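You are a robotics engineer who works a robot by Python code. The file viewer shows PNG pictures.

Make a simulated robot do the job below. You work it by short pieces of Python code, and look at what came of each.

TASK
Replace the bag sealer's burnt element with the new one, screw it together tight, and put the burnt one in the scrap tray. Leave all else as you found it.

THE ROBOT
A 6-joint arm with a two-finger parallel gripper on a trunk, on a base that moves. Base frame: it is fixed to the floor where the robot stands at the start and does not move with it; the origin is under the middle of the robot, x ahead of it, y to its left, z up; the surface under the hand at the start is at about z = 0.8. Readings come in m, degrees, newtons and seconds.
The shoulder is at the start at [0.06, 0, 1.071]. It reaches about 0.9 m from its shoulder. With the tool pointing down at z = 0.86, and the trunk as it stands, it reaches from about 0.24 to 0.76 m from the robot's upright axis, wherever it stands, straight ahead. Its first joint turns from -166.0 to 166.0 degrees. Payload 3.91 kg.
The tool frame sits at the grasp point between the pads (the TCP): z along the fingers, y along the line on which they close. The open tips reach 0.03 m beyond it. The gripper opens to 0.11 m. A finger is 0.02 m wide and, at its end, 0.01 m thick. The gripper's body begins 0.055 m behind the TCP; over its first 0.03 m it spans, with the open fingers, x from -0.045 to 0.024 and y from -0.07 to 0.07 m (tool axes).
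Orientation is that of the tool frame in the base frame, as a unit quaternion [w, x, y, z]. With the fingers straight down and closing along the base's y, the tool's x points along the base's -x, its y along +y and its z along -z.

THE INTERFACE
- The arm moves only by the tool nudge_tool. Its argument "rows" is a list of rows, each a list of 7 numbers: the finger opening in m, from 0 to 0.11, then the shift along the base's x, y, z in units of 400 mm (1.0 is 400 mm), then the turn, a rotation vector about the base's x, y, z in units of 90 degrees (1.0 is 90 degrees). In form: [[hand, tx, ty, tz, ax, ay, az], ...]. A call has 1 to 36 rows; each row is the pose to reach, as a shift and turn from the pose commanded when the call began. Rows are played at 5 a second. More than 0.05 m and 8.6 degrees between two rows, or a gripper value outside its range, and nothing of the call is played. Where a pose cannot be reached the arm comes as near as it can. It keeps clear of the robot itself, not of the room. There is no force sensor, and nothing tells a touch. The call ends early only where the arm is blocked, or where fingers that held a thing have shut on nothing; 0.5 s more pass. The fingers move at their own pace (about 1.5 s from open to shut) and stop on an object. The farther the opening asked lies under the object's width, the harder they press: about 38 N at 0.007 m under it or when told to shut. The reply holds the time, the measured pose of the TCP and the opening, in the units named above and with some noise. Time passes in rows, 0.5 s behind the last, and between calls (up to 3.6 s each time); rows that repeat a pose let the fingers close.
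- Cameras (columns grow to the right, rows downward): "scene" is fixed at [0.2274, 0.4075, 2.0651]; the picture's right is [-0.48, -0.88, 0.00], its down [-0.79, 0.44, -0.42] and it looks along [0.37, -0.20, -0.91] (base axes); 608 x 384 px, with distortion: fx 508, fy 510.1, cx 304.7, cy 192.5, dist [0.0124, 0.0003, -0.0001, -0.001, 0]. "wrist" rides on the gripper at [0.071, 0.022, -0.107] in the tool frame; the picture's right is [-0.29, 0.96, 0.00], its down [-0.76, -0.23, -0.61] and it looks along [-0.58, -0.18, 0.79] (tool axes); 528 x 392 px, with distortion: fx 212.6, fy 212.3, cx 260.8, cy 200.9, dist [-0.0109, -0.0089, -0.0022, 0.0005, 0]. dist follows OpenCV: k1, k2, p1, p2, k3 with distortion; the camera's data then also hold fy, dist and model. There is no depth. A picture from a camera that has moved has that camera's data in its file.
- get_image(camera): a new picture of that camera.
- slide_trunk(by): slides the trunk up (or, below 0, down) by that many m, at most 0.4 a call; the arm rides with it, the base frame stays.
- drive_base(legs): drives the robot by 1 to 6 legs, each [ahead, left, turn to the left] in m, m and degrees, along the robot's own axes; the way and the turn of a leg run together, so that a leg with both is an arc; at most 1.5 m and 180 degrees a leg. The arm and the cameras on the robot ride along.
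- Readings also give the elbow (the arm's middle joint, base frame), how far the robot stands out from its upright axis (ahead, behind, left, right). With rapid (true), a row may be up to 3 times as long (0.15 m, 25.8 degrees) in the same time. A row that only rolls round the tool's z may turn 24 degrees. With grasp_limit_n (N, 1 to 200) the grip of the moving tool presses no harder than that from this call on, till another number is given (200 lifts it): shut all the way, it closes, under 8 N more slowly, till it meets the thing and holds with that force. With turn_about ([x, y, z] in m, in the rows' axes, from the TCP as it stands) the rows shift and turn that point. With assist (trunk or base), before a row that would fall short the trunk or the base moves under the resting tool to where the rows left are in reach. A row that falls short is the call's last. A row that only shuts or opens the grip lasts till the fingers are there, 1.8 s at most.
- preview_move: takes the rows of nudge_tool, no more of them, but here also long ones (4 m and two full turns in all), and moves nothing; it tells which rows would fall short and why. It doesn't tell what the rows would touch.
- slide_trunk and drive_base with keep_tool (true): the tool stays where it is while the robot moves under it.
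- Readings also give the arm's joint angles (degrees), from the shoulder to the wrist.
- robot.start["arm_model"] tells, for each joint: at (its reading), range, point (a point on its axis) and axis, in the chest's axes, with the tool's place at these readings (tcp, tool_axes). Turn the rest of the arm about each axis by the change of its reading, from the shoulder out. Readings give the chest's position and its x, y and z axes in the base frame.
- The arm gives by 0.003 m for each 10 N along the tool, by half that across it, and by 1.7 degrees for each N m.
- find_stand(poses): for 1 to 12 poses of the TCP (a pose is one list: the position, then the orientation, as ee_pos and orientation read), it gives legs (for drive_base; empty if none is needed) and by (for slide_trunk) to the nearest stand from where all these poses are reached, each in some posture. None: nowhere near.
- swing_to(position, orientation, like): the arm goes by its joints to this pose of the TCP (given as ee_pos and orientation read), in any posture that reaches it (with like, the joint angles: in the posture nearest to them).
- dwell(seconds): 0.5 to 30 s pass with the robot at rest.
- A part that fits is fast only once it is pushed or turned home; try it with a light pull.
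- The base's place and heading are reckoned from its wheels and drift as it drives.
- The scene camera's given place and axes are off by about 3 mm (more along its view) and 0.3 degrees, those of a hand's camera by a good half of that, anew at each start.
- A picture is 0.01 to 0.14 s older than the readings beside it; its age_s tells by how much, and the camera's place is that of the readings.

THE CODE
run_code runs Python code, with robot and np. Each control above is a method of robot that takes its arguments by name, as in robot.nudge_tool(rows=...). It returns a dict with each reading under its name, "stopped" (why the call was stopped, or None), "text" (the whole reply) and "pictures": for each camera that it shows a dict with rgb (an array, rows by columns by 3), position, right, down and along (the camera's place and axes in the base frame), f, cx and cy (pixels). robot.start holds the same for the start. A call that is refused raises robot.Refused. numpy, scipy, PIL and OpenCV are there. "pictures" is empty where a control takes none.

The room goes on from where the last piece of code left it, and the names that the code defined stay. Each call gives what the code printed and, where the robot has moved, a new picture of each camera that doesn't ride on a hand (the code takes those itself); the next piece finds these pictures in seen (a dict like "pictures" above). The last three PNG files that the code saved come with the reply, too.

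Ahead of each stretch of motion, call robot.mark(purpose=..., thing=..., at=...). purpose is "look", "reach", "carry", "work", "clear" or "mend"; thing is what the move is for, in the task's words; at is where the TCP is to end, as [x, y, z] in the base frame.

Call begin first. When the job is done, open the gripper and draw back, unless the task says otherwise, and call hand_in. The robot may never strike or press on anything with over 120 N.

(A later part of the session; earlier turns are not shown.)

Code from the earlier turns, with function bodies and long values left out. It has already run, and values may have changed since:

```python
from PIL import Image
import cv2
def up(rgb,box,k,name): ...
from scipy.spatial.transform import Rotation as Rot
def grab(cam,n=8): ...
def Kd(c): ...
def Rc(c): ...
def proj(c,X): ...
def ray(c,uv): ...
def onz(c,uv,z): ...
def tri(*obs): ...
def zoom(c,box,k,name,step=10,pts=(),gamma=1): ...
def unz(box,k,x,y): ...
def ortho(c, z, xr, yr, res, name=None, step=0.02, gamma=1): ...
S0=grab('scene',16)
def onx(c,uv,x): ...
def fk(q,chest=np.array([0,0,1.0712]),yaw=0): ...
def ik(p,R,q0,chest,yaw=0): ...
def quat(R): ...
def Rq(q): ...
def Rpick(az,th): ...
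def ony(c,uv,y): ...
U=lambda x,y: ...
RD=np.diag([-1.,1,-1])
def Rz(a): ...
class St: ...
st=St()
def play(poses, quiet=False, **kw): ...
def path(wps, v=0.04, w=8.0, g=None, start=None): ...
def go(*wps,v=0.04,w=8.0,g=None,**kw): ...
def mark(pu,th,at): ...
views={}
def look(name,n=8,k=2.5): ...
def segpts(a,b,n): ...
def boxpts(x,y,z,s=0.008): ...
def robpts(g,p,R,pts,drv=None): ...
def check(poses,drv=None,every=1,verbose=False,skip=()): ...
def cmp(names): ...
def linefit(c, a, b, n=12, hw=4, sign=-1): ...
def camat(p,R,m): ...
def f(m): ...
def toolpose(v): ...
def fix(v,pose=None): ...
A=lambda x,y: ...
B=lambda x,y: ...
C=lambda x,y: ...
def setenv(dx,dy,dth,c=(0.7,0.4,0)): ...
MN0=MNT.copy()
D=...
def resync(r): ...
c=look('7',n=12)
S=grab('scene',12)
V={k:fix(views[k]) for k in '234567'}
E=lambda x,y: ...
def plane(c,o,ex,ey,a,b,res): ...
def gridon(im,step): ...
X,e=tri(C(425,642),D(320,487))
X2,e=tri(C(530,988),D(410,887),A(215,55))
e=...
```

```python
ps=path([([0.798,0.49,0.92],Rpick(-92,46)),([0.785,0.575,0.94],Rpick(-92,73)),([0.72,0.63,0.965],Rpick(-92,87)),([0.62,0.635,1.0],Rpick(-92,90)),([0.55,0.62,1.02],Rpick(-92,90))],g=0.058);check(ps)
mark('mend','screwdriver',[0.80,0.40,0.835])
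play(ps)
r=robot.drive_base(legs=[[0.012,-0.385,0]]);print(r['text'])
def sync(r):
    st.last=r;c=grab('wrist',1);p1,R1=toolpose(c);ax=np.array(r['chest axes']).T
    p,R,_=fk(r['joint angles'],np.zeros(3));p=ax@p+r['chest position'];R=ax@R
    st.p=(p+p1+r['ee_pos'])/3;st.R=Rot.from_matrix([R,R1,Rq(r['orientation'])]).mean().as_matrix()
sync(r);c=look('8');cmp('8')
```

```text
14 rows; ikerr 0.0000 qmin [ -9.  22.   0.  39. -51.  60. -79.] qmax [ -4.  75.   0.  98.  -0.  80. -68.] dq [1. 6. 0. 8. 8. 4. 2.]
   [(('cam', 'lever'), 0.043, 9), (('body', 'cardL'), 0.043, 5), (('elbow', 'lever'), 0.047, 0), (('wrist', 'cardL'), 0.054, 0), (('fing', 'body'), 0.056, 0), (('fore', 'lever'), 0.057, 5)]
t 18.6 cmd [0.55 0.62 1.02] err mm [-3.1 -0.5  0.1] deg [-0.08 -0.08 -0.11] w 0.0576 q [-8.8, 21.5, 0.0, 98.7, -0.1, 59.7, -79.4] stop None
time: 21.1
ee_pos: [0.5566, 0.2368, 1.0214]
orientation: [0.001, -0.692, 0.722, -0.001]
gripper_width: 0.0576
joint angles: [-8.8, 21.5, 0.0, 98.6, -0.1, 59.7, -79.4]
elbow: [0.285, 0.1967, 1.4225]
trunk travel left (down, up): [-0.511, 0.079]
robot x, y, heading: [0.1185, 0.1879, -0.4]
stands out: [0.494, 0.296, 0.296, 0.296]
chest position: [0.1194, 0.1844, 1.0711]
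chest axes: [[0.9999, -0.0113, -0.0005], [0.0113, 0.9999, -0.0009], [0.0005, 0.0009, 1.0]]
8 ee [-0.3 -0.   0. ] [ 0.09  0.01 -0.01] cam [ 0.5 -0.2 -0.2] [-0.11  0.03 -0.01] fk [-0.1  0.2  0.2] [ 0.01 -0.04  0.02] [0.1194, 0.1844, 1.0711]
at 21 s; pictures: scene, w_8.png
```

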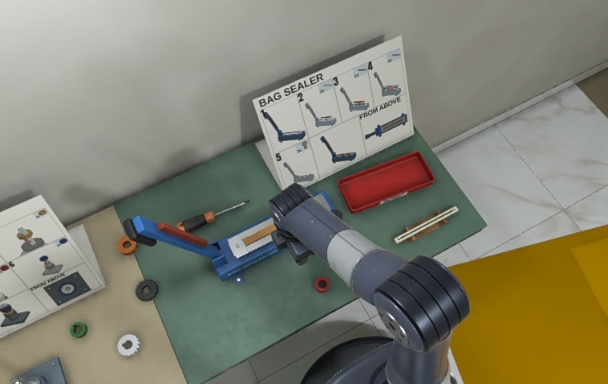

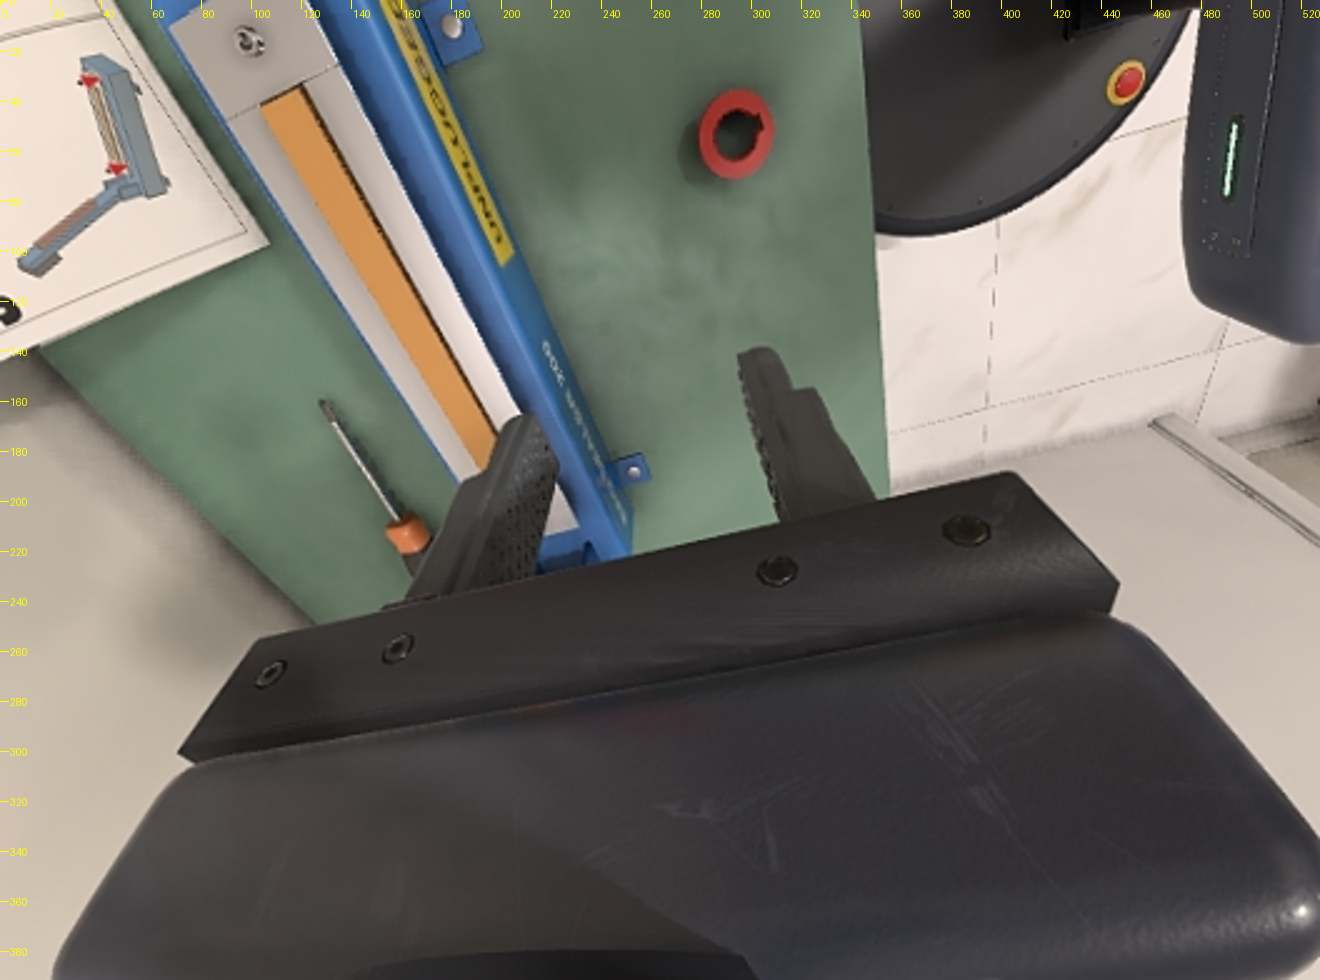

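```python
v=fix(views['8'])
print('screwR',onz(v,(99,16),.878),'boltR',onz(v,(180.5,10.5),.81),'boltL',onz(v,(253,188),.81),'edge',onz(v,(344,10),.802),onz(v,(355,190),.802),'tip',onz(v,(128.5,160),.812))
print('scene',onz(S0,unz((170,180),8,1259,432),.81),onz(S0,unz((170,180),8,548,797),.81))
setenv(0.004,-0.012,-0.7)
RT=Rpick(-93,90)
w1=([0.665,0.27,0.935],RT);w2=([0.70,0.325,0.925],RT);w3=([0.795,0.37,0.91],RT);w4=([0.80,0.39,0.835],RT)
check(path([w1,w2,w3,w4]))
```

```text
screwR [0.6634 0.1011 0.878 ] boltR [0.608  0.1123 0.81  ] boltL [0.6146 0.3651 0.81  ] edge [0.4313 0.1726 0.802 ] [0.4392 0.4364 0.802 ] tip [0.7884 0.2452 0.812 ]
scene [0.6088 0.1312 0.81  ] [0.6112 0.3885 0.81  ]
12 rows; ikerr 0.0000 qmin [-19.  24.   0.  32.  -0.  56. -79.] qmax [ -9.  77.   0.  97.  -0.  74. -69.] dq [ 3.  7.  0. 13.  0.  6.  3.]
   [(('fing', 'table'), 0.005, 11), (('body', 'lever'), 0.013, 7), (('fing', 'frame'), 0.019, 7), (('fing', 'lever'), 0.026, 7), (('fore', 'lever'), 0.031, 11), (('fing', 'body'), 0.034, 7)]
at 21 s; pictures: none, as the robot has not moved
```

```python
setenv(0.003,-0.024,-1.0)
RT2=Rpick(-93.3,97)
w1=([0.66,0.26,0.935],RT);w2=([0.705,0.305,0.927],Rpick(-93,94));w3=([0.795,0.365,0.905],RT2);w4=([0.80,0.385,0.835],RT2)
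check(path([w1,w2,w3,w4]))
mark('reach','screwdriver',w4[0])
go(w1,w2);look('9');go(([0.76,0.33,0.925],RT2),w3);look('10');cmp(['9','10'])
```

```text
12 rows; ikerr 0.0000 qmin [-17.  24.   0.  37.  -0.  55. -79.] qmax [ -9.  75.   0.  97.   7.  69. -74.] dq [ 1.  6.  0. 11.  3.  4.  1.]
   [(('fing', 'table'), 0.004, 11), (('body', 'lever'), 0.018, 7), (('fing', 'frame'), 0.019, 6), (('fing', 'lever'), 0.026, 7), (('fing', 'body'), 0.031, 7), (('body', 'frame'), 0.036, 11)]
t 23.6 cmd [0.705 0.305 0.927] err mm [-1.5 -0.9 -0.7] deg [-0.11  0.11  0.  ] w 0.0576 q [-12.2, 50.1, 0.0, 70.3, 4.6, 58.7, -78.0] stop None
t 25.0 cmd [0.795 0.365 0.905] err mm [ 0.  -1.8  0.2] deg [0.06 0.11 0.14] w 0.0576 q [-14.9, 67.0, 0.0, 40.8, 7.2, 70.3, -74.9] stop None
9 ee [-1.5 -0.9 -0.7] [-0.11  0.11  0.  ] cam [ 0.2 -1.6 -0.7] [-0.04  0.03  0.15] fk [-1.4 -0.5  0.2] [0.04 0.05 0.19] [0.1199, 0.1842, 1.0711]
10 ee [ 0.  -1.8  0.2] [0.06 0.11 0.14] cam [ 0.1 -2.  -0.6] [-0.02  0.15  0.07] fk [ 0.2 -0.9  2.1] [0.06 0.12 0.13] [0.1203, 0.1841, 1.0723]
at 25 s; pictures: scene, w_9.png, w_10.png
```

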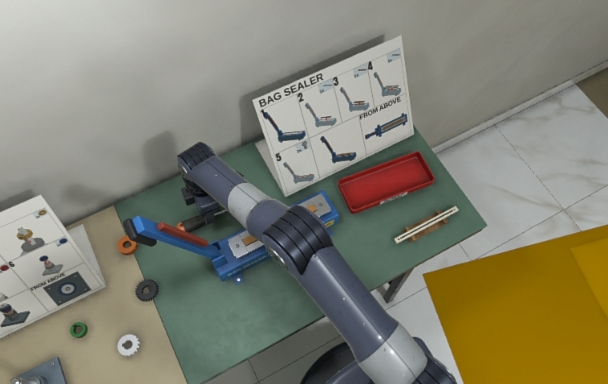

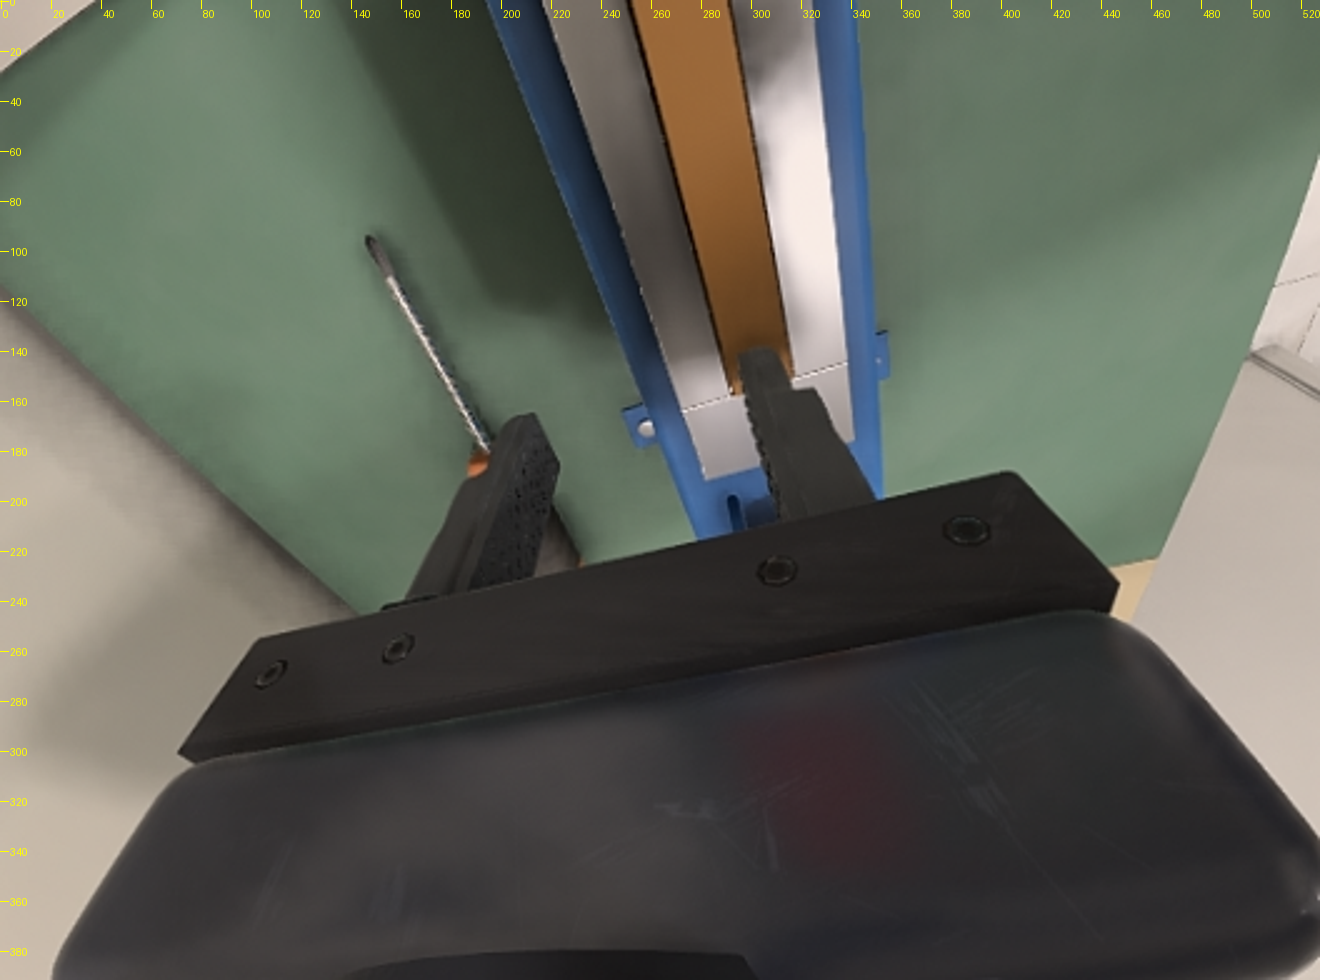

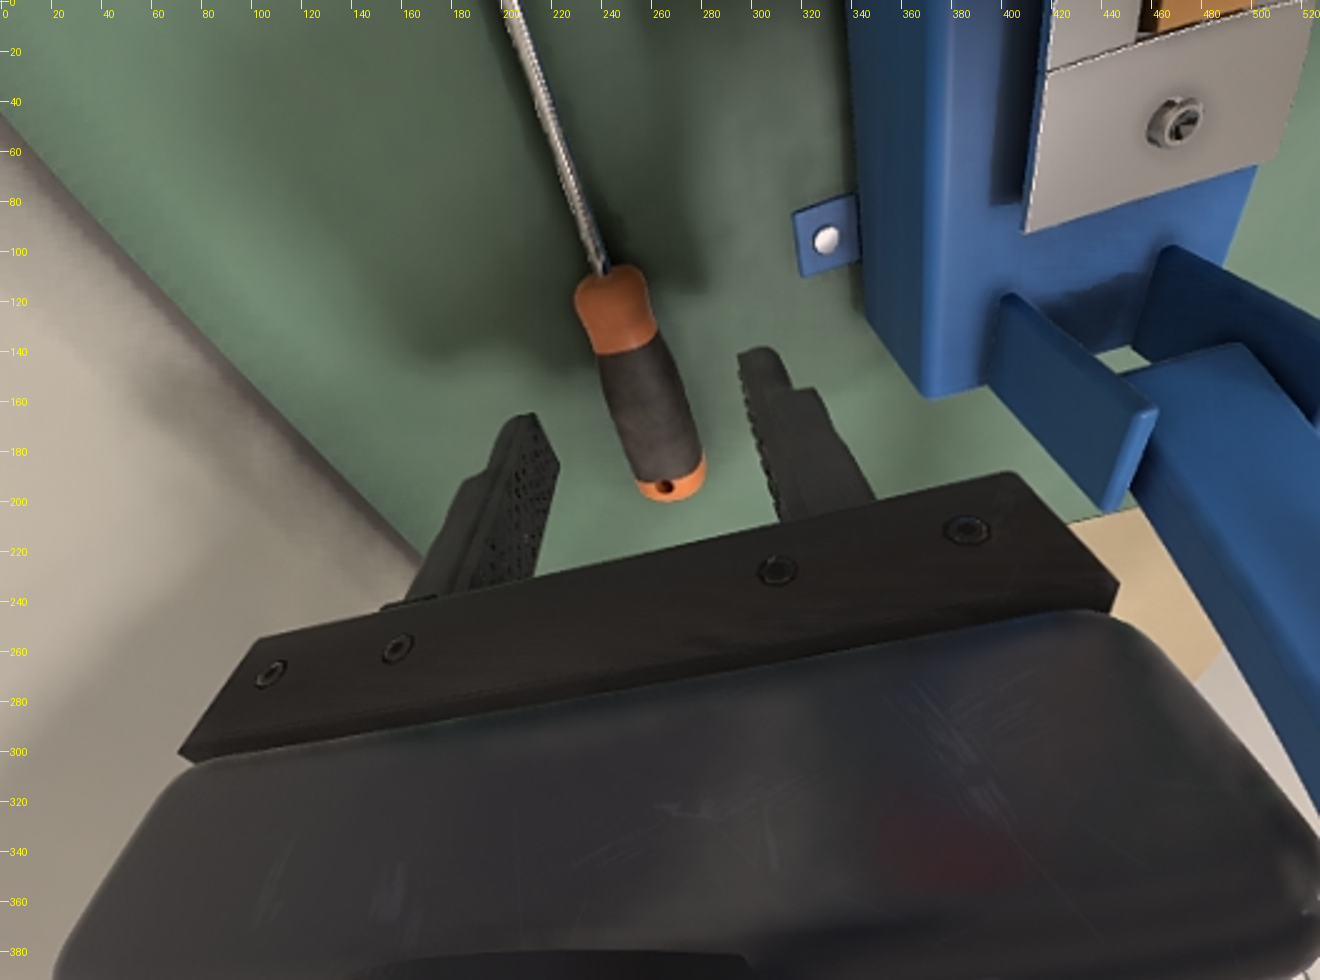

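```python
look('10',n=24,k=0)
V={k:fix(views[k]) for k in ['8','9','10']}
print('frame fl',*tri((V['9'],(281.7,191.3)),(V['10'],(410.3,92.8))))
print('joint fl',*tri((V['9'],(271.5,164.3)),(V['10'],(418,29))))
print('bolt',*tri((V['9'],(258,171)),(V['10'],(330.3,95.5))))
print('tip',*tri((V['9'],(147.3,93.8)),(V['8'],(128.5,160))))
print('frame nl',*tri((V['9'],(341.3,175.7)),(V['8'],(231,210.5))))
zoom(V['10'],(445,25,495,75),14,'a.png',5);zoom(V['9'],(130,80,180,130),14,'b.png',5)
Image.fromarray(np.hstack([np.array(Image.open('a.png')),np.array(Image.open('b.png'))])).save('a.png')
sL=onz(V['10'],(472,48),.88);sR=onz(V['8'],(98,15),.88);print(sL,sR)
Image.fromarray(np.hstack([gridon(plane(V['10'],sL,[0,-1,0],[1,0,0],.01,.01,.00003),1/.03*2),gridon(plane(V['8'],sR,[0,-1,0],[1,0,0],.01,.01,.00003),1/.03*2)])).save('b.png')
ortho(V['10'],0.818,(0.75,0.84),(0.24,0.48),0.00016,'c.png',0.01);
```

```text
frame fl [0.697  0.3481 0.8787] [array([0.11, 0.16]), array([-0.17, -0.26])]
joint fl [0.697  0.3176 0.8793] [array([0.18, 0.23]), array([-0.27, -0.44])]
bolt [0.7246 0.3636 0.8088] [array([0.06, 0.08]), array([-0.08, -0.11])]
tip [0.7954 0.2466 0.8039] [array([0.76, 0.47]), array([-0.45, -0.22])]
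frame nl [0.6438 0.3519 0.8761] [array([0.06, 0.38]), array([-0.03, -0.21])]
[0.6693 0.3348 0.88  ] [0.6627 0.1007 0.88  ]
at 25 s; pictures: a.png, b.png, c.png
```

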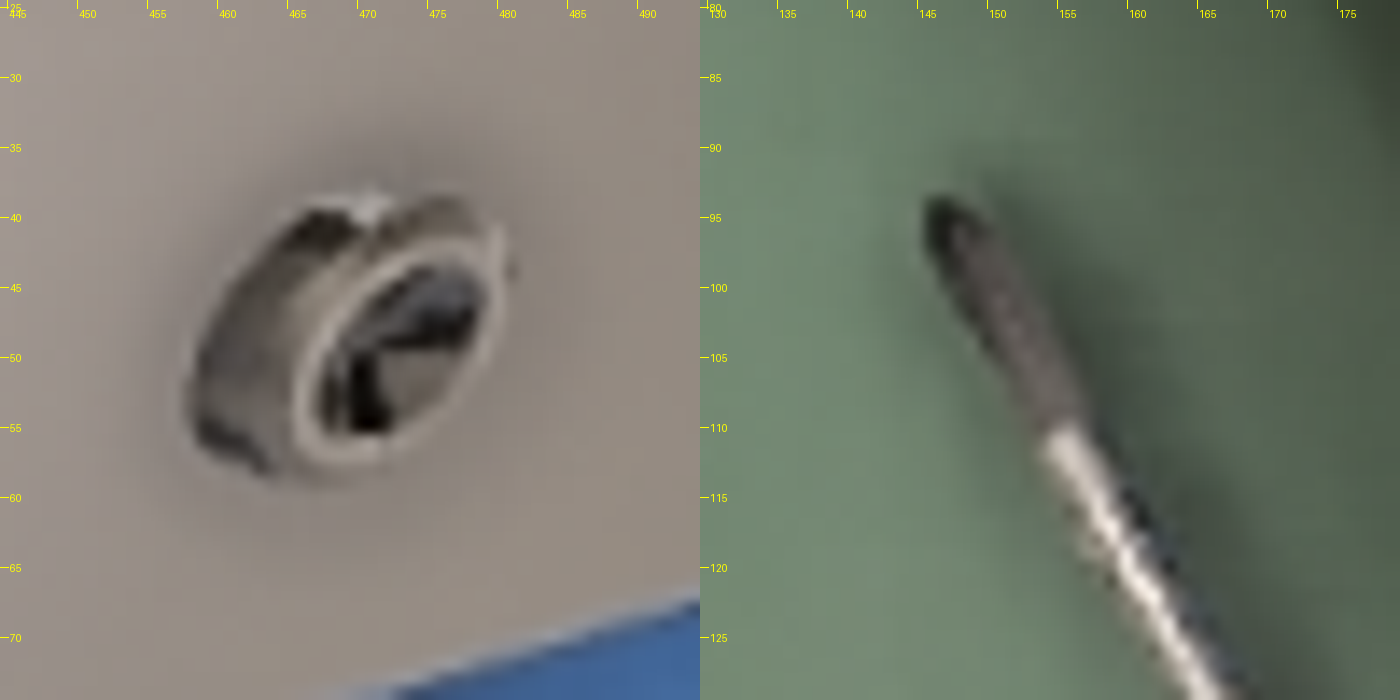

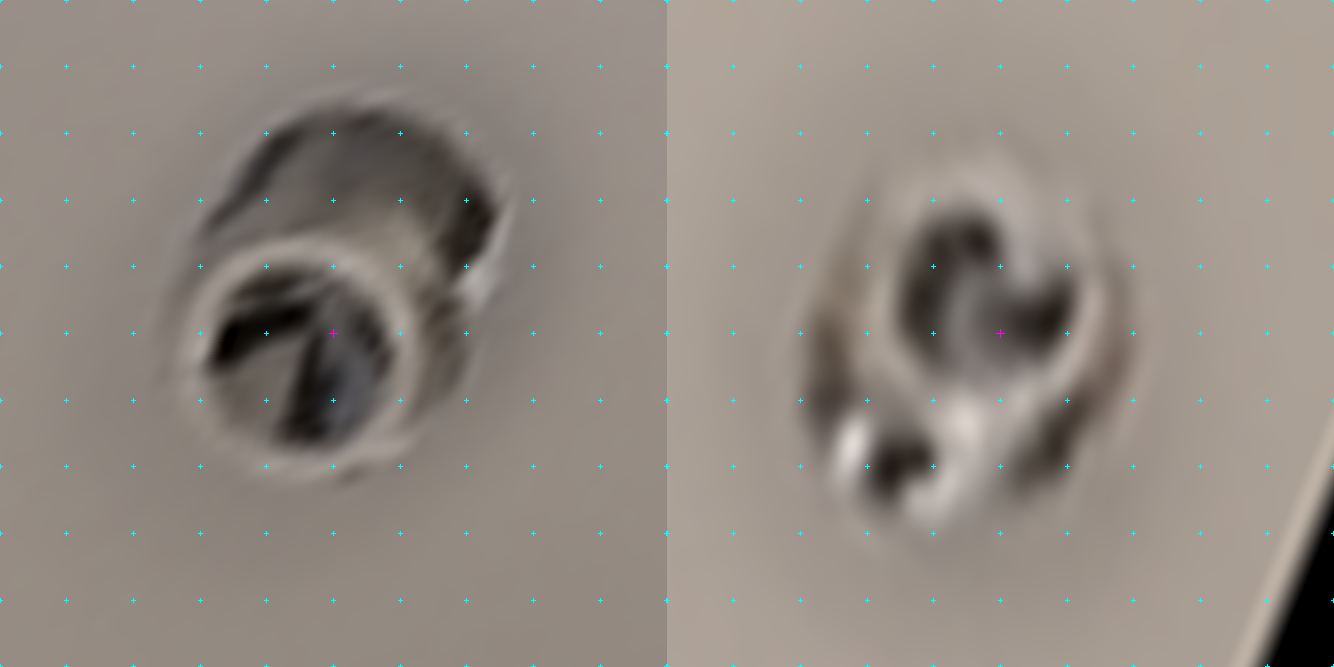

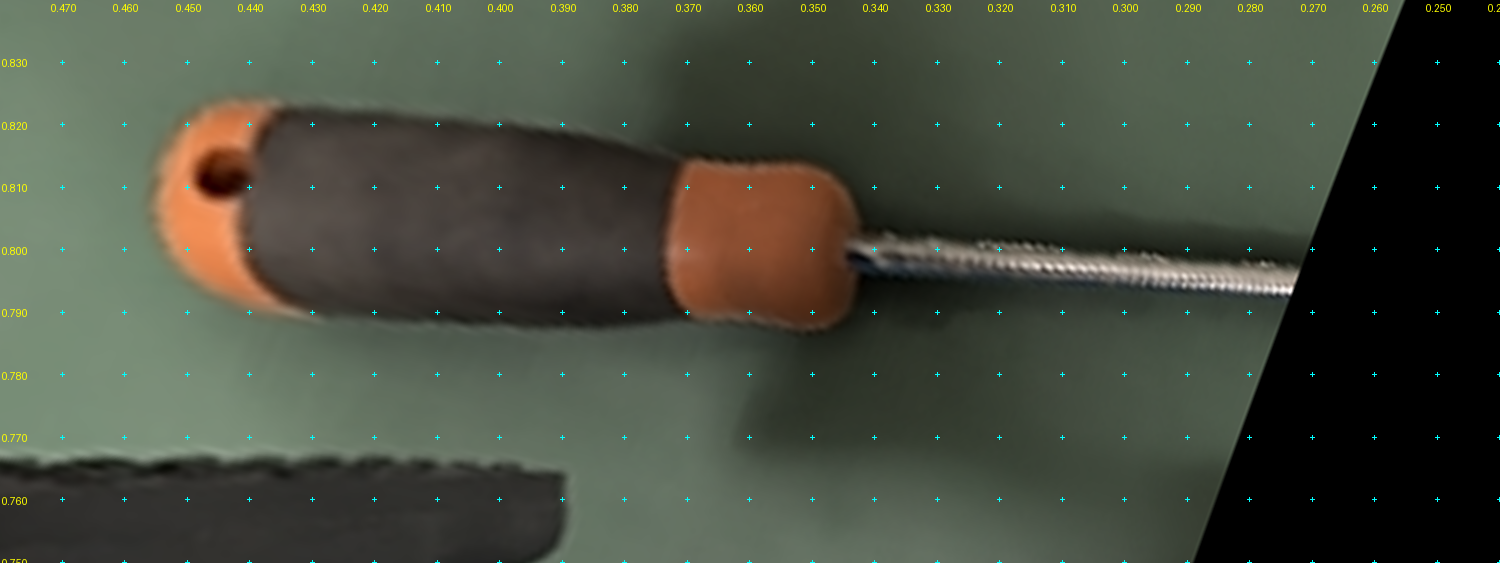

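```python
st.p=st.p+np.array([-0.0003,-0.0012,0])
RG=Rpick(-94.2,95);PG=np.array([0.803,0.393,0.8355])
ps=path([([0.802,0.39,0.86],RG),(PG,RG)],v=0.025);check(ps)
play(ps);look('11',k=0);zoom(views['11'],(160,0,380,240),4,'a.png')
play([(0.0,st.p,st.R)]*2);look('12',k=0);zoom(views['12'],(160,0,380,240),4,'b.png')
```

```text
6 rows; ikerr 0.0000 qmin [-18.  68.   0.  34.   5.  68. -74.] qmax [-15.  77.   0.  41.   7.  70. -70.] dq [1. 2. 0. 2. 1. 1. 1.]
   [(('fing', 'table'), 0.005, 5), (('fore', 'lever'), 0.033, 5), (('body', 'lever'), 0.038, 2), (('fing', 'body'), 0.042, 1), (('body', 'body'), 0.042, 5), (('body', 'frame'), 0.044, 5)]
t 26.5 cmd [0.803  0.393  0.8355] err mm [ 1.2  1.  -0.2] deg [-0.2   0.27  0.15] w 0.0576 q [-17.9, 76.8, 0.0, 33.3, 5.0, 68.4, -70.4] stop None
t 27.5 cmd [0.803  0.393  0.8355] err mm [-1.3 -0.4 -0.9] deg [0.12 0.25 0.16] w 0.0323 q [-17.8, 76.6, 0.0, 33.6, 5.2, 68.1, -70.6] stop None
at 28 s; pictures: scene, a.png, b.png
```

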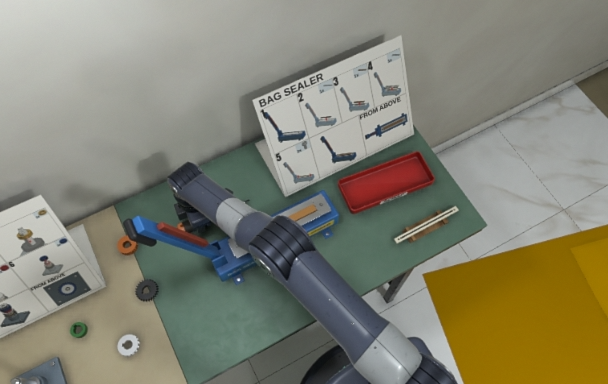

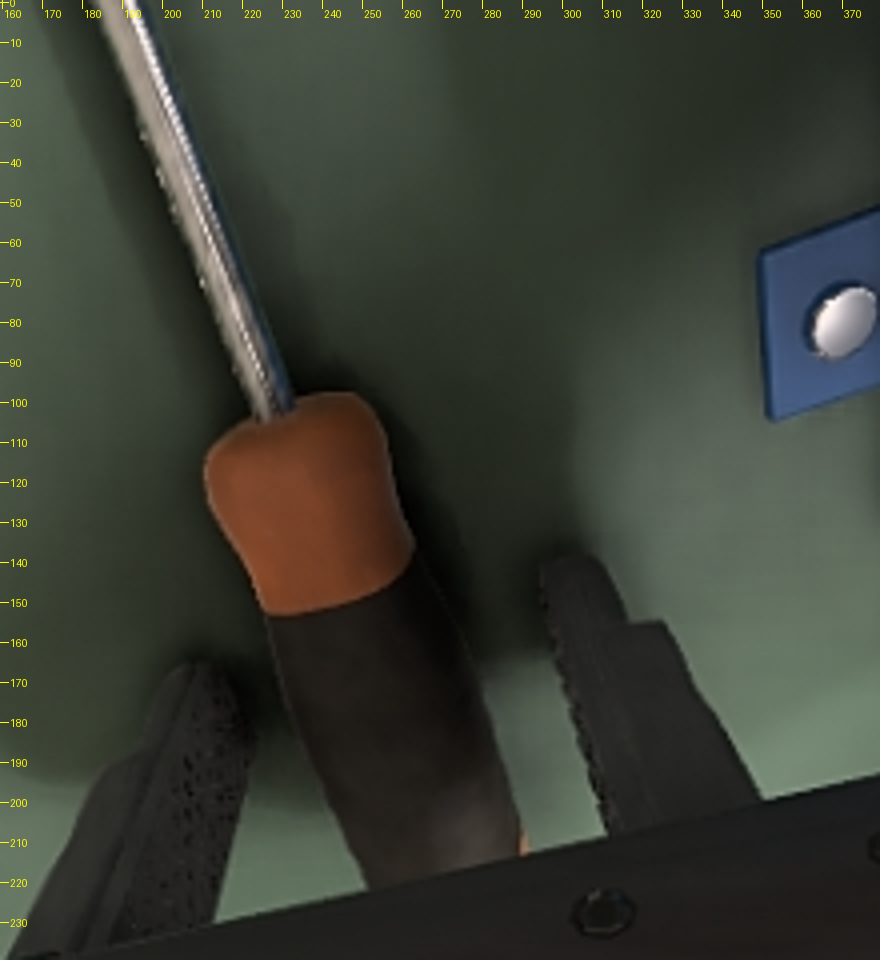

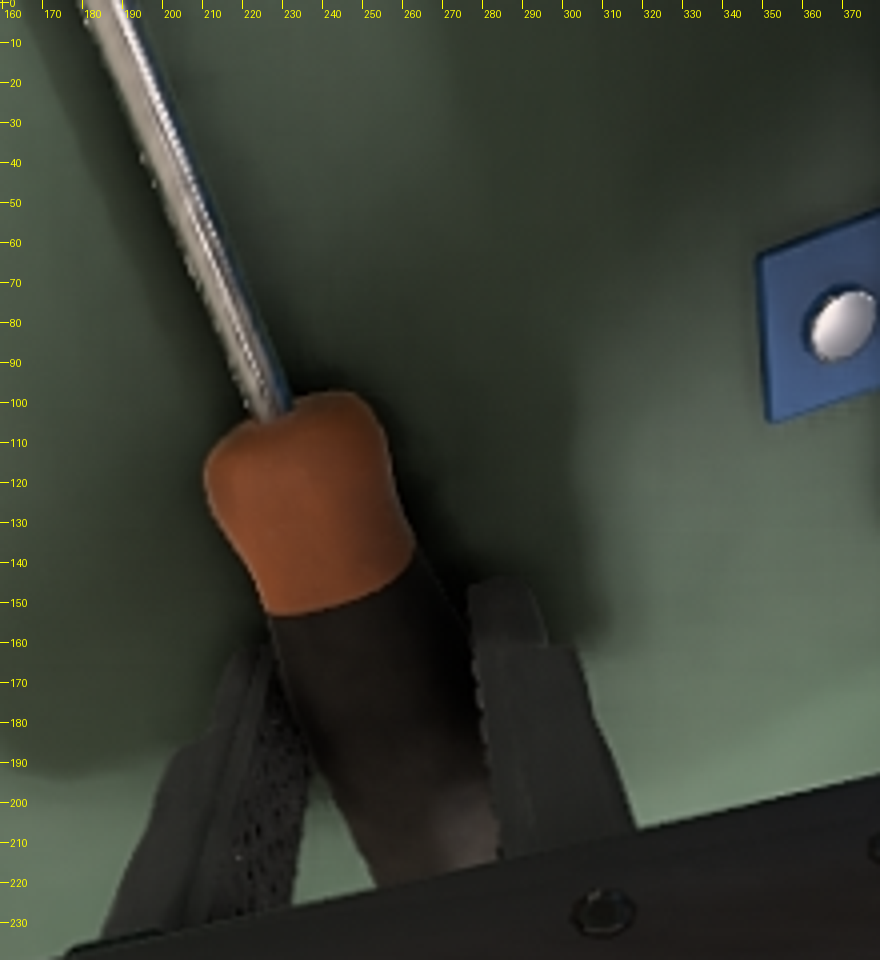

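```python
mark('carry','screwdriver',[0.47,0.47,0.836])
go((PG+[0,-0.002,0.025],RG),v=0.012);look('13',k=0);zoom(views['13'],(160,0,380,240),4,'a.png')
```

```text
t 28.9 cmd [0.803  0.391  0.8605] err mm [0.4 1.1 0.7] deg [0.12 0.25 0.16] w 0.0323 q [-17.7, 74.1, 0.0, 34.3, 5.1, 70.0, -70.6] stop None
at 29 s; pictures: scene, a.png
```

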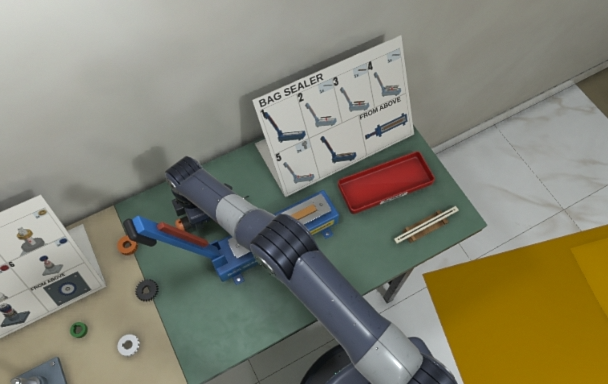

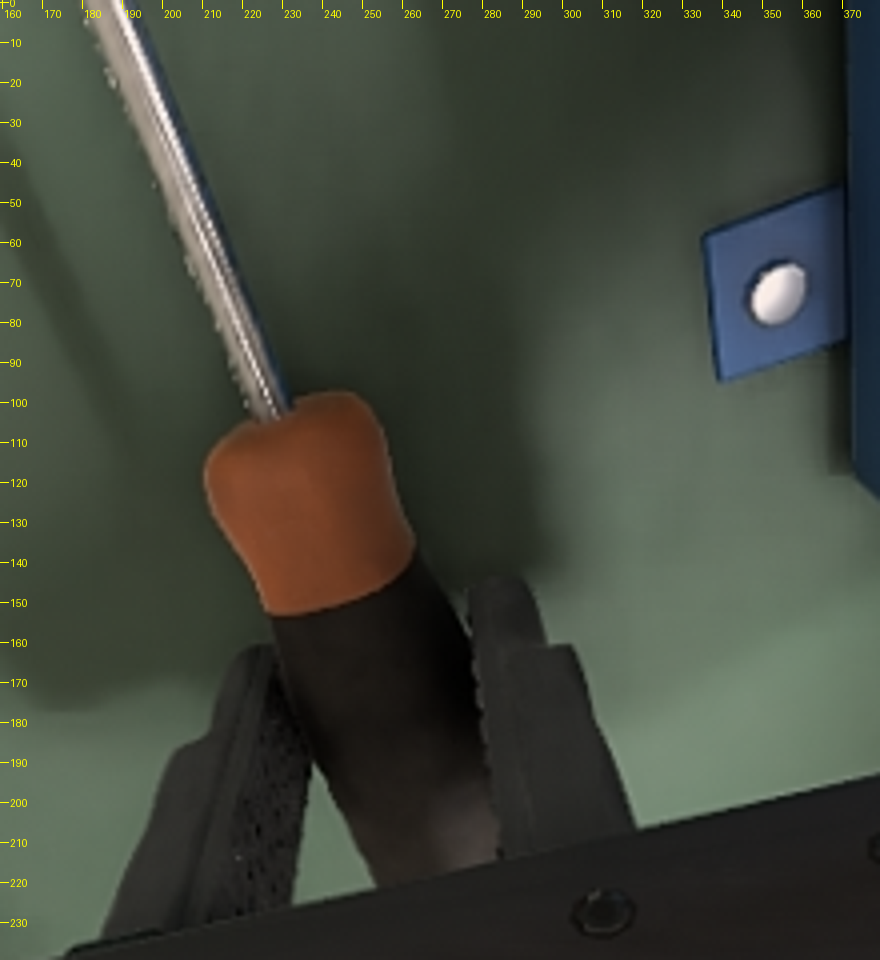

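```python
PG0,RG0=PG.copy(),RG.copy()
tipT=RG.T@(np.array([0.7925,0.2466,0.809])-PG);aT=tipT-RG.T@(np.array([0.803,0.393,0.818])-PG);aT/=np.linalg.norm(aT);DRV_TOP=(tipT,aT)
PP=np.array([0.497,0.48,0.8357]);RP=Rpick(-1,95)
wa=[([0.79,0.36,0.925],Rpick(-96,95)),([0.74,0.30,0.955],Rpick(-93,94)),([0.675,0.295,0.955],Rpick(-82,92))]
wb=[([0.58,0.31,0.955],Rpick(-60,92)),([0.505,0.39,0.94],Rpick(-35,93)),([0.485,0.465,0.90],Rpick(-10,95)),(PP+[0,0,0.03],RP)]
check(path(wa+wb+[(PP,RP)]),DRV_TOP)
```

```text
19 rows; ikerr 0.0000 qmin [ -42.   32.    0.   36.    2.   42. -141.] qmax [-11.  72.   0. 101.   5.  71. -71.] dq [ 4.  6.  0. 10.  1.  4.  7.]
   [(('handle', 'table'), -0.002, 18), (('fing', 'table'), 0.005, 18), (('shaft', 'table'), 0.006, 18), (('shaft', 'lever'), 0.017, 14), (('handle', 'lever'), 0.018, 5), (('shaft', 'frame'), 0.032, 13)]
at 29 s; pictures: none, as the robot has not moved
```

```python
wa[1]=([0.745,0.295,0.96],wa[1][1]);wa[2]=([0.675,0.285,0.96],wa[2][1]);wb[1]=([0.495,0.39,0.94],wb[1][1]);wb[2]=([0.48,0.465,0.90],wb[2][1])
go(*wa,*wb);c=look('14');cmp(['14'])
ortho(fix(c),0.802,(0.38,0.68),(0.3,0.66),0.0004,'a.png',0.02);
```

```text
t 33.0 cmd [0.497  0.48   0.8657] err mm [-1.4  1.4  0.2] deg [-0.15  0.39  0.2 ] w 0.0323 q [-42.3, 47.2, 0.0, 90.9, 4.7, 46.0, -141.0] stop None
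14 ee [-1.4  1.4  0.2] [-0.15  0.39  0.2 ] cam [-0.4  1.   1.2] [-0.28  0.13  0.29] fk [-1.1  0.3  0.9] [-0.24  0.24  0.28] [0.12, 0.1839, 1.0716]
at 33 s; pictures: scene, w_14.png, a.png
```

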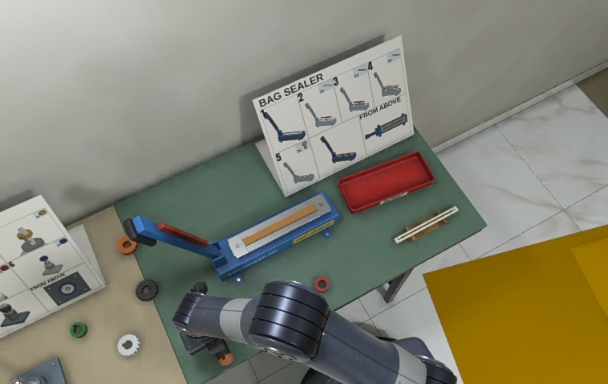

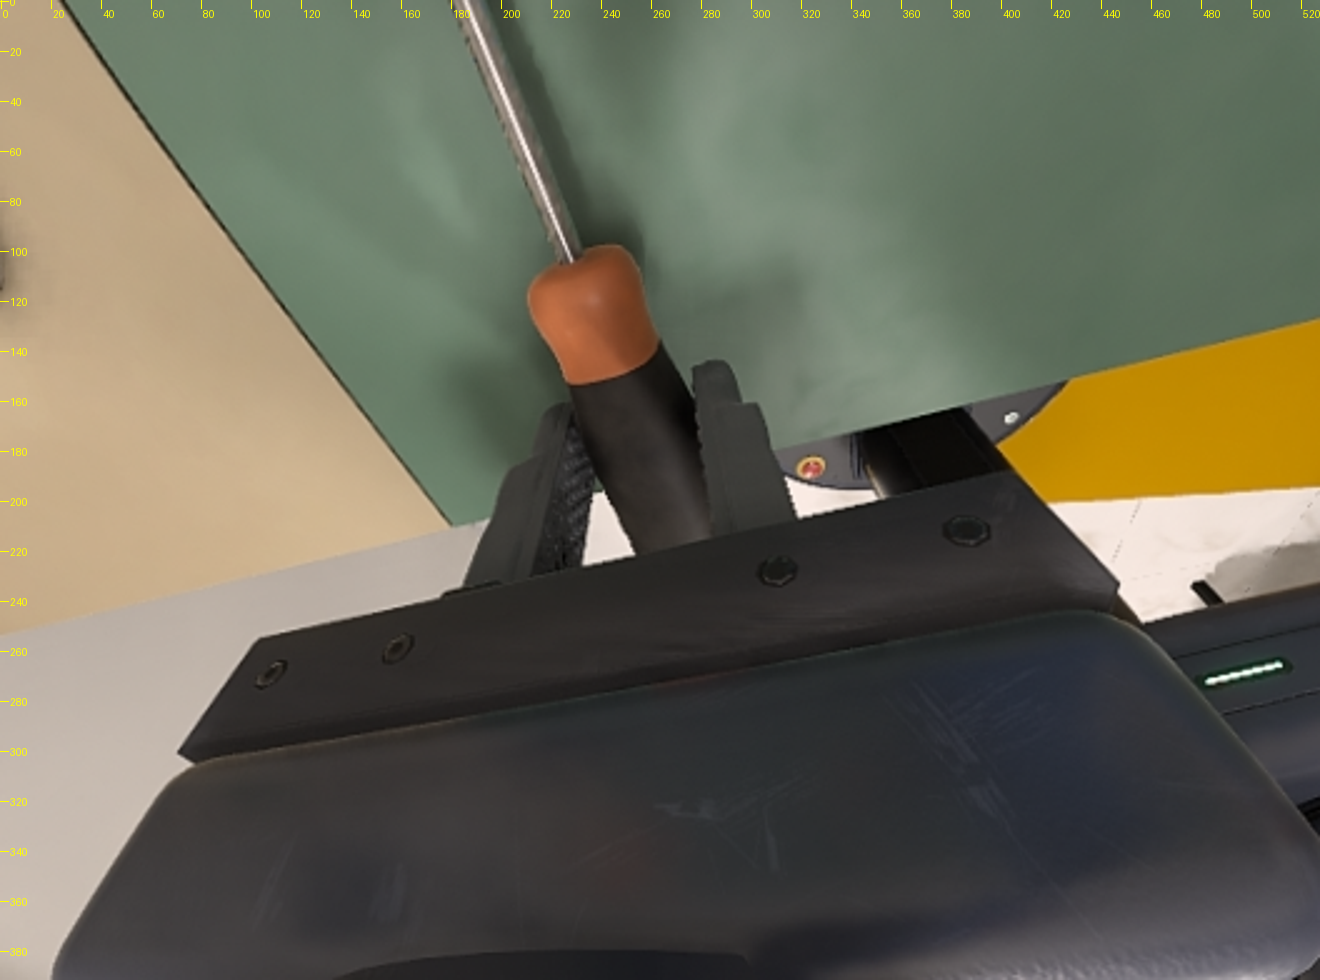

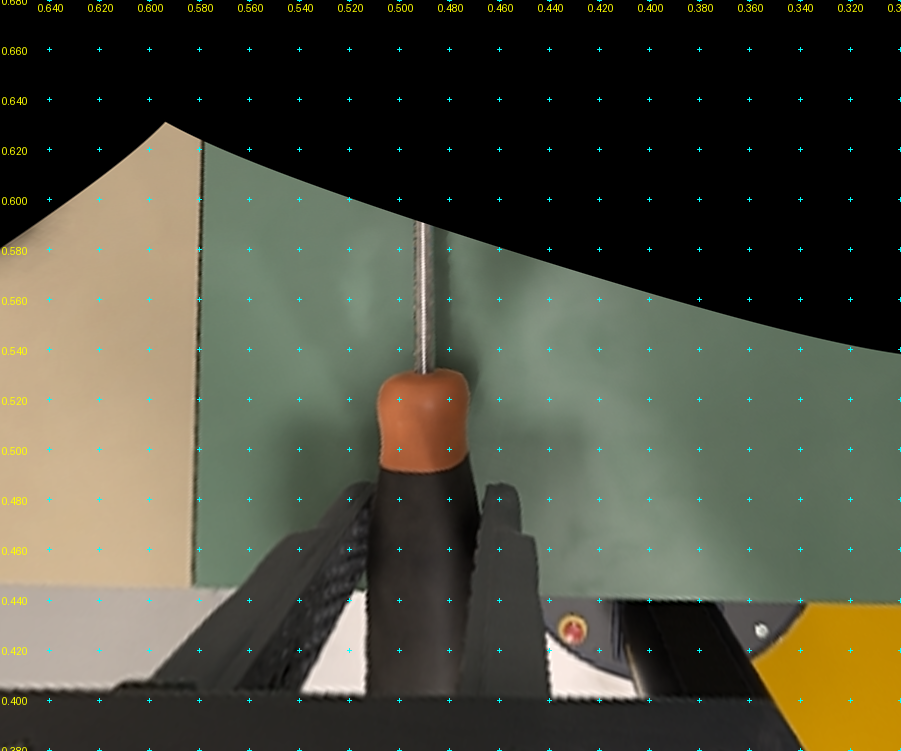

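```python
PP=np.array([0.4965,0.48,0.835])
go((PP,RP),v=0.012)
play([(0.058,st.p,st.R)]);look('15',k=0);zoom(views['15'],(160,0,380,240),4,'a.png')
PA=np.array([0.479,0.48,0.8195]);RA=Rpick(-1,3.5)
wp=[([0.49,0.48,0.843],Rpick(-1,80)),([0.482,0.48,0.843],Rpick(-1,55)),([0.479,0.48,0.836],Rpick(-1,30))]
check(path(wp+[(PA,RA)],w=6))
mark('reach','screwdriver',PA)
go(*wp,w=6);look('16');cmp(['15','16'])
```

```text
t 34.5 cmd [0.4965 0.48   0.835 ] err mm [-2.2  1.1  0.6] deg [0.08 0.04 0.19] w 0.0323 q [-42.3, 51.1, 0.0, 90.9, 5.3, 41.8, -141.6] stop None
t 35.2 cmd [0.4965 0.48   0.835 ] err mm [-2.1  1.   0.2] deg [-0.03  0.04  0.2 ] w 0.0576 q [-42.3, 51.2, 0.0, 90.8, 5.3, 41.8, -141.6] stop None
18 rows; ikerr 0.0000 qmin [ -73.   47.    0.   92. -107.   23. -139.] qmax [-43.  80.   0. 111.   3.  87.   1.] dq [ 3.  4.  0.  3. 19.  7. 20.]
   [(('wrist', 'table'), -0.024, 17), (('body', 'table'), -0.022, 17), (('fore', 'table'), -0.015, 17), (('fing', 'table'), 0.006, 0), (('cam', 'lever'), 0.058, 0), (('cam', 'table'), 0.079, 17)]
t 38.7 cmd [0.479 0.48  0.836] err mm [-1.3 -0.8  0. ] deg [ 0.12  0.25 -0.12] w 0.0576 q [-68.4, 60.7, 0.0, 110.7, -106.4, 57.0, -9.4] stop None
15 ee [-2.1  1.   0.2] [-0.03  0.04  0.2 ] cam [0.2 1.9 0.7] [0.09 0.09 0.09] fk [-0.6  1.   0.6] [0.08 0.09 0.18] [0.12, 0.1839, 1.0716]
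16 ee [-1.3 -0.8  0. ] [ 0.12  0.25 -0.12] cam [-0.6  0.5  0.1] [0.14 0.18 0.08] fk [-0.5 -0.6  0. ] [0.09 0.18 0.1 ] [0.1196, 0.1841, 1.0716]
at 39 s; pictures: scene, a.png, w_16.png
```

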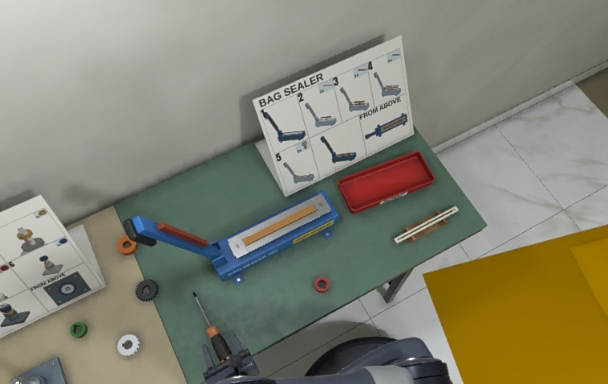

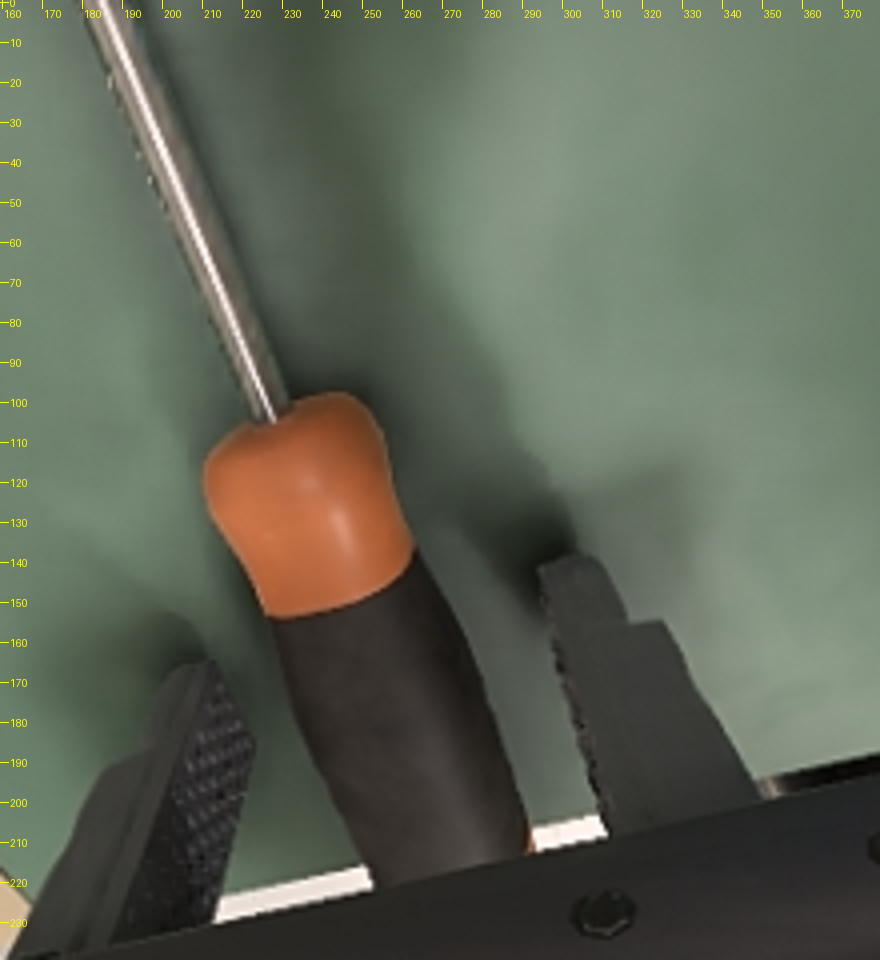

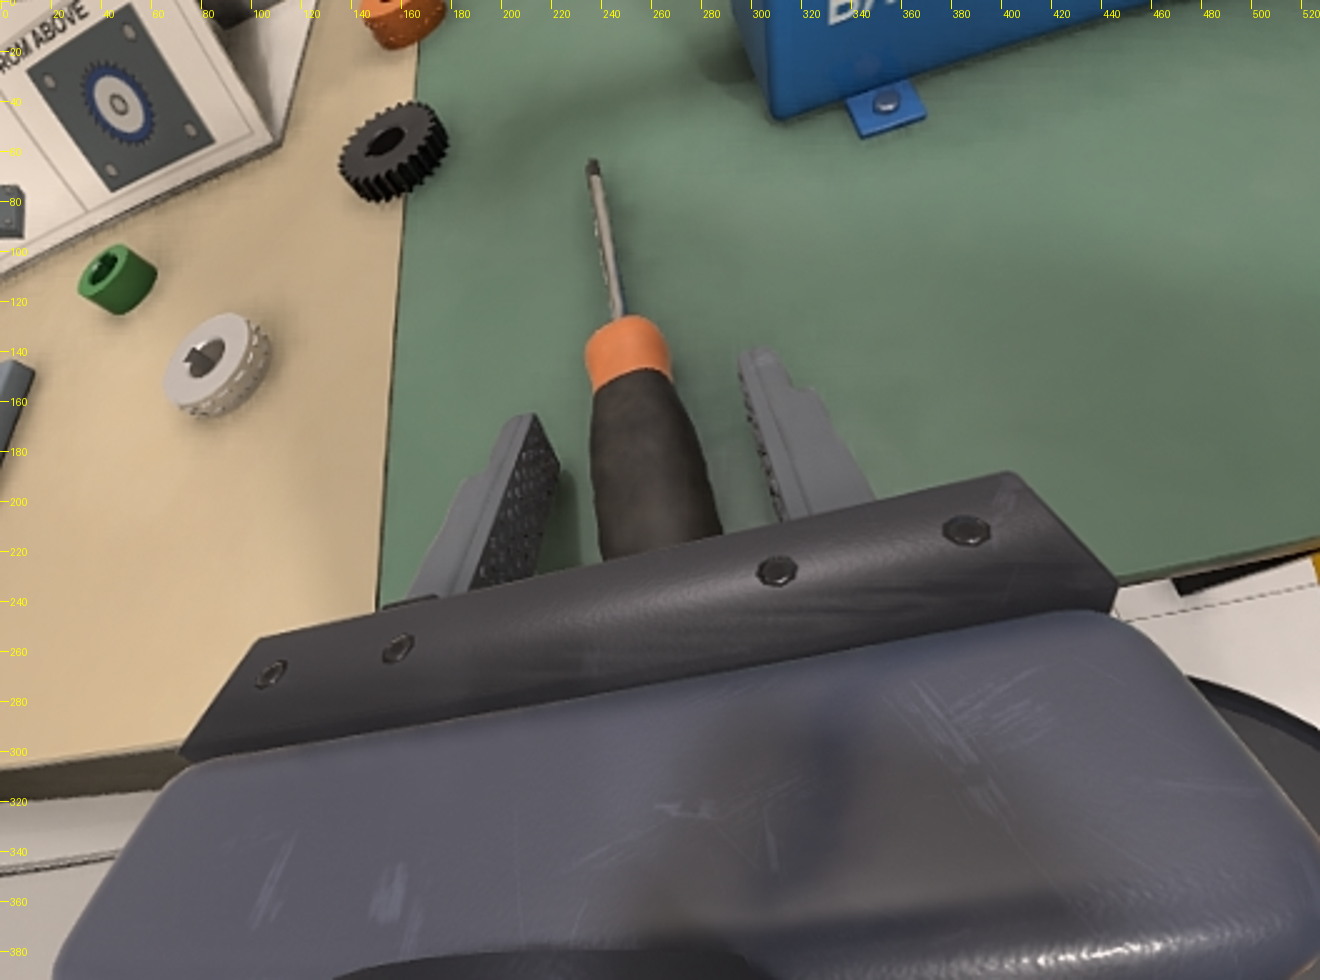

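```python
V={k:fix(views[k]) for k in ['14','15','16']}
print('corner',*tri((V['14'],(180.5,210)),(V['16'],(150,243)))[:0])
for z in(.798,.8,.802,.804):
    print(z,onz(V['14'],(10,251),z),onz(V['16'],(10,305.3),z),onz(V['14'],(500,133.5),z),onz(V['16'],(500,220.5),z),'| seam',onz(V['14'],(180.5,210),z)[1].round(4),onz(V['16'],(150.3,243),z)[1].round(4))
print(onz(V['16'],(236.5,63.5),.809),onz(V['16'],(252.5,153),.816),onz(V['16'],(264.5,218),.819))
```

```text
corner
0.798 [0.4489 0.8495 0.798 ] [0.445  0.7508 0.798 ] [0.4344 0.2718 0.798 ] [0.4358 0.344  0.798 ] | seam 0.5858 0.5874
0.8 [0.4504 0.8448 0.8   ] [0.4447 0.747  0.8   ] [0.4361 0.274  0.8   ] [0.4356 0.3455 0.8   ] | seam 0.5843 0.5857
0.802 [0.4519 0.8402 0.802 ] [0.4444 0.7431 0.802 ] [0.4377 0.2762 0.802 ] [0.4354 0.347  0.802 ] | seam 0.5828 0.584
0.804 [0.4534 0.8355 0.804 ] [0.4441 0.7393 0.804 ] [0.4394 0.2784 0.804 ] [0.4352 0.3485 0.804 ] | seam 0.5812 0.5823
[0.6394 0.4839 0.809 ] [0.5209 0.4825 0.816 ] [0.4658 0.4817 0.819 ]
at 39 s; pictures: none, as the robot has not moved
```

```python
PA=np.array([0.48,0.4815,0.8175]);RA=Rpick(0,3.0)
go((PA,RA),w=6);look('17');cmp(['17'])
V['17']=fix(views['17']);p,R=toolpose(V['17'])
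zoom(V['17'],(200,90,330,240),7,'a.png',pts=proj(V['17'],[p+R@[0,0,z] for z in(0,.03,.07,.12,.16)]))
```

```text
t 40.7 cmd [0.48   0.4815 0.8175] err mm [-0.8  1.   0.1] deg [-0.08  0.24 -0.08] w 0.0576 q [-72.8, 79.9, 0.0, 101.6, -107.8, 87.2, 1.4] stop None
17 ee [-0.8  1.   0.1] [-0.08  0.24 -0.08] cam [ 0.1  0.6 -0.6] [-0.14  0.2  -0.16] fk [-0.2  0.1  0.7] [-0.09  0.24 -0.12] [0.1195, 0.1843, 1.0716]
at 41 s; pictures: scene, w_17.png, a.png
```

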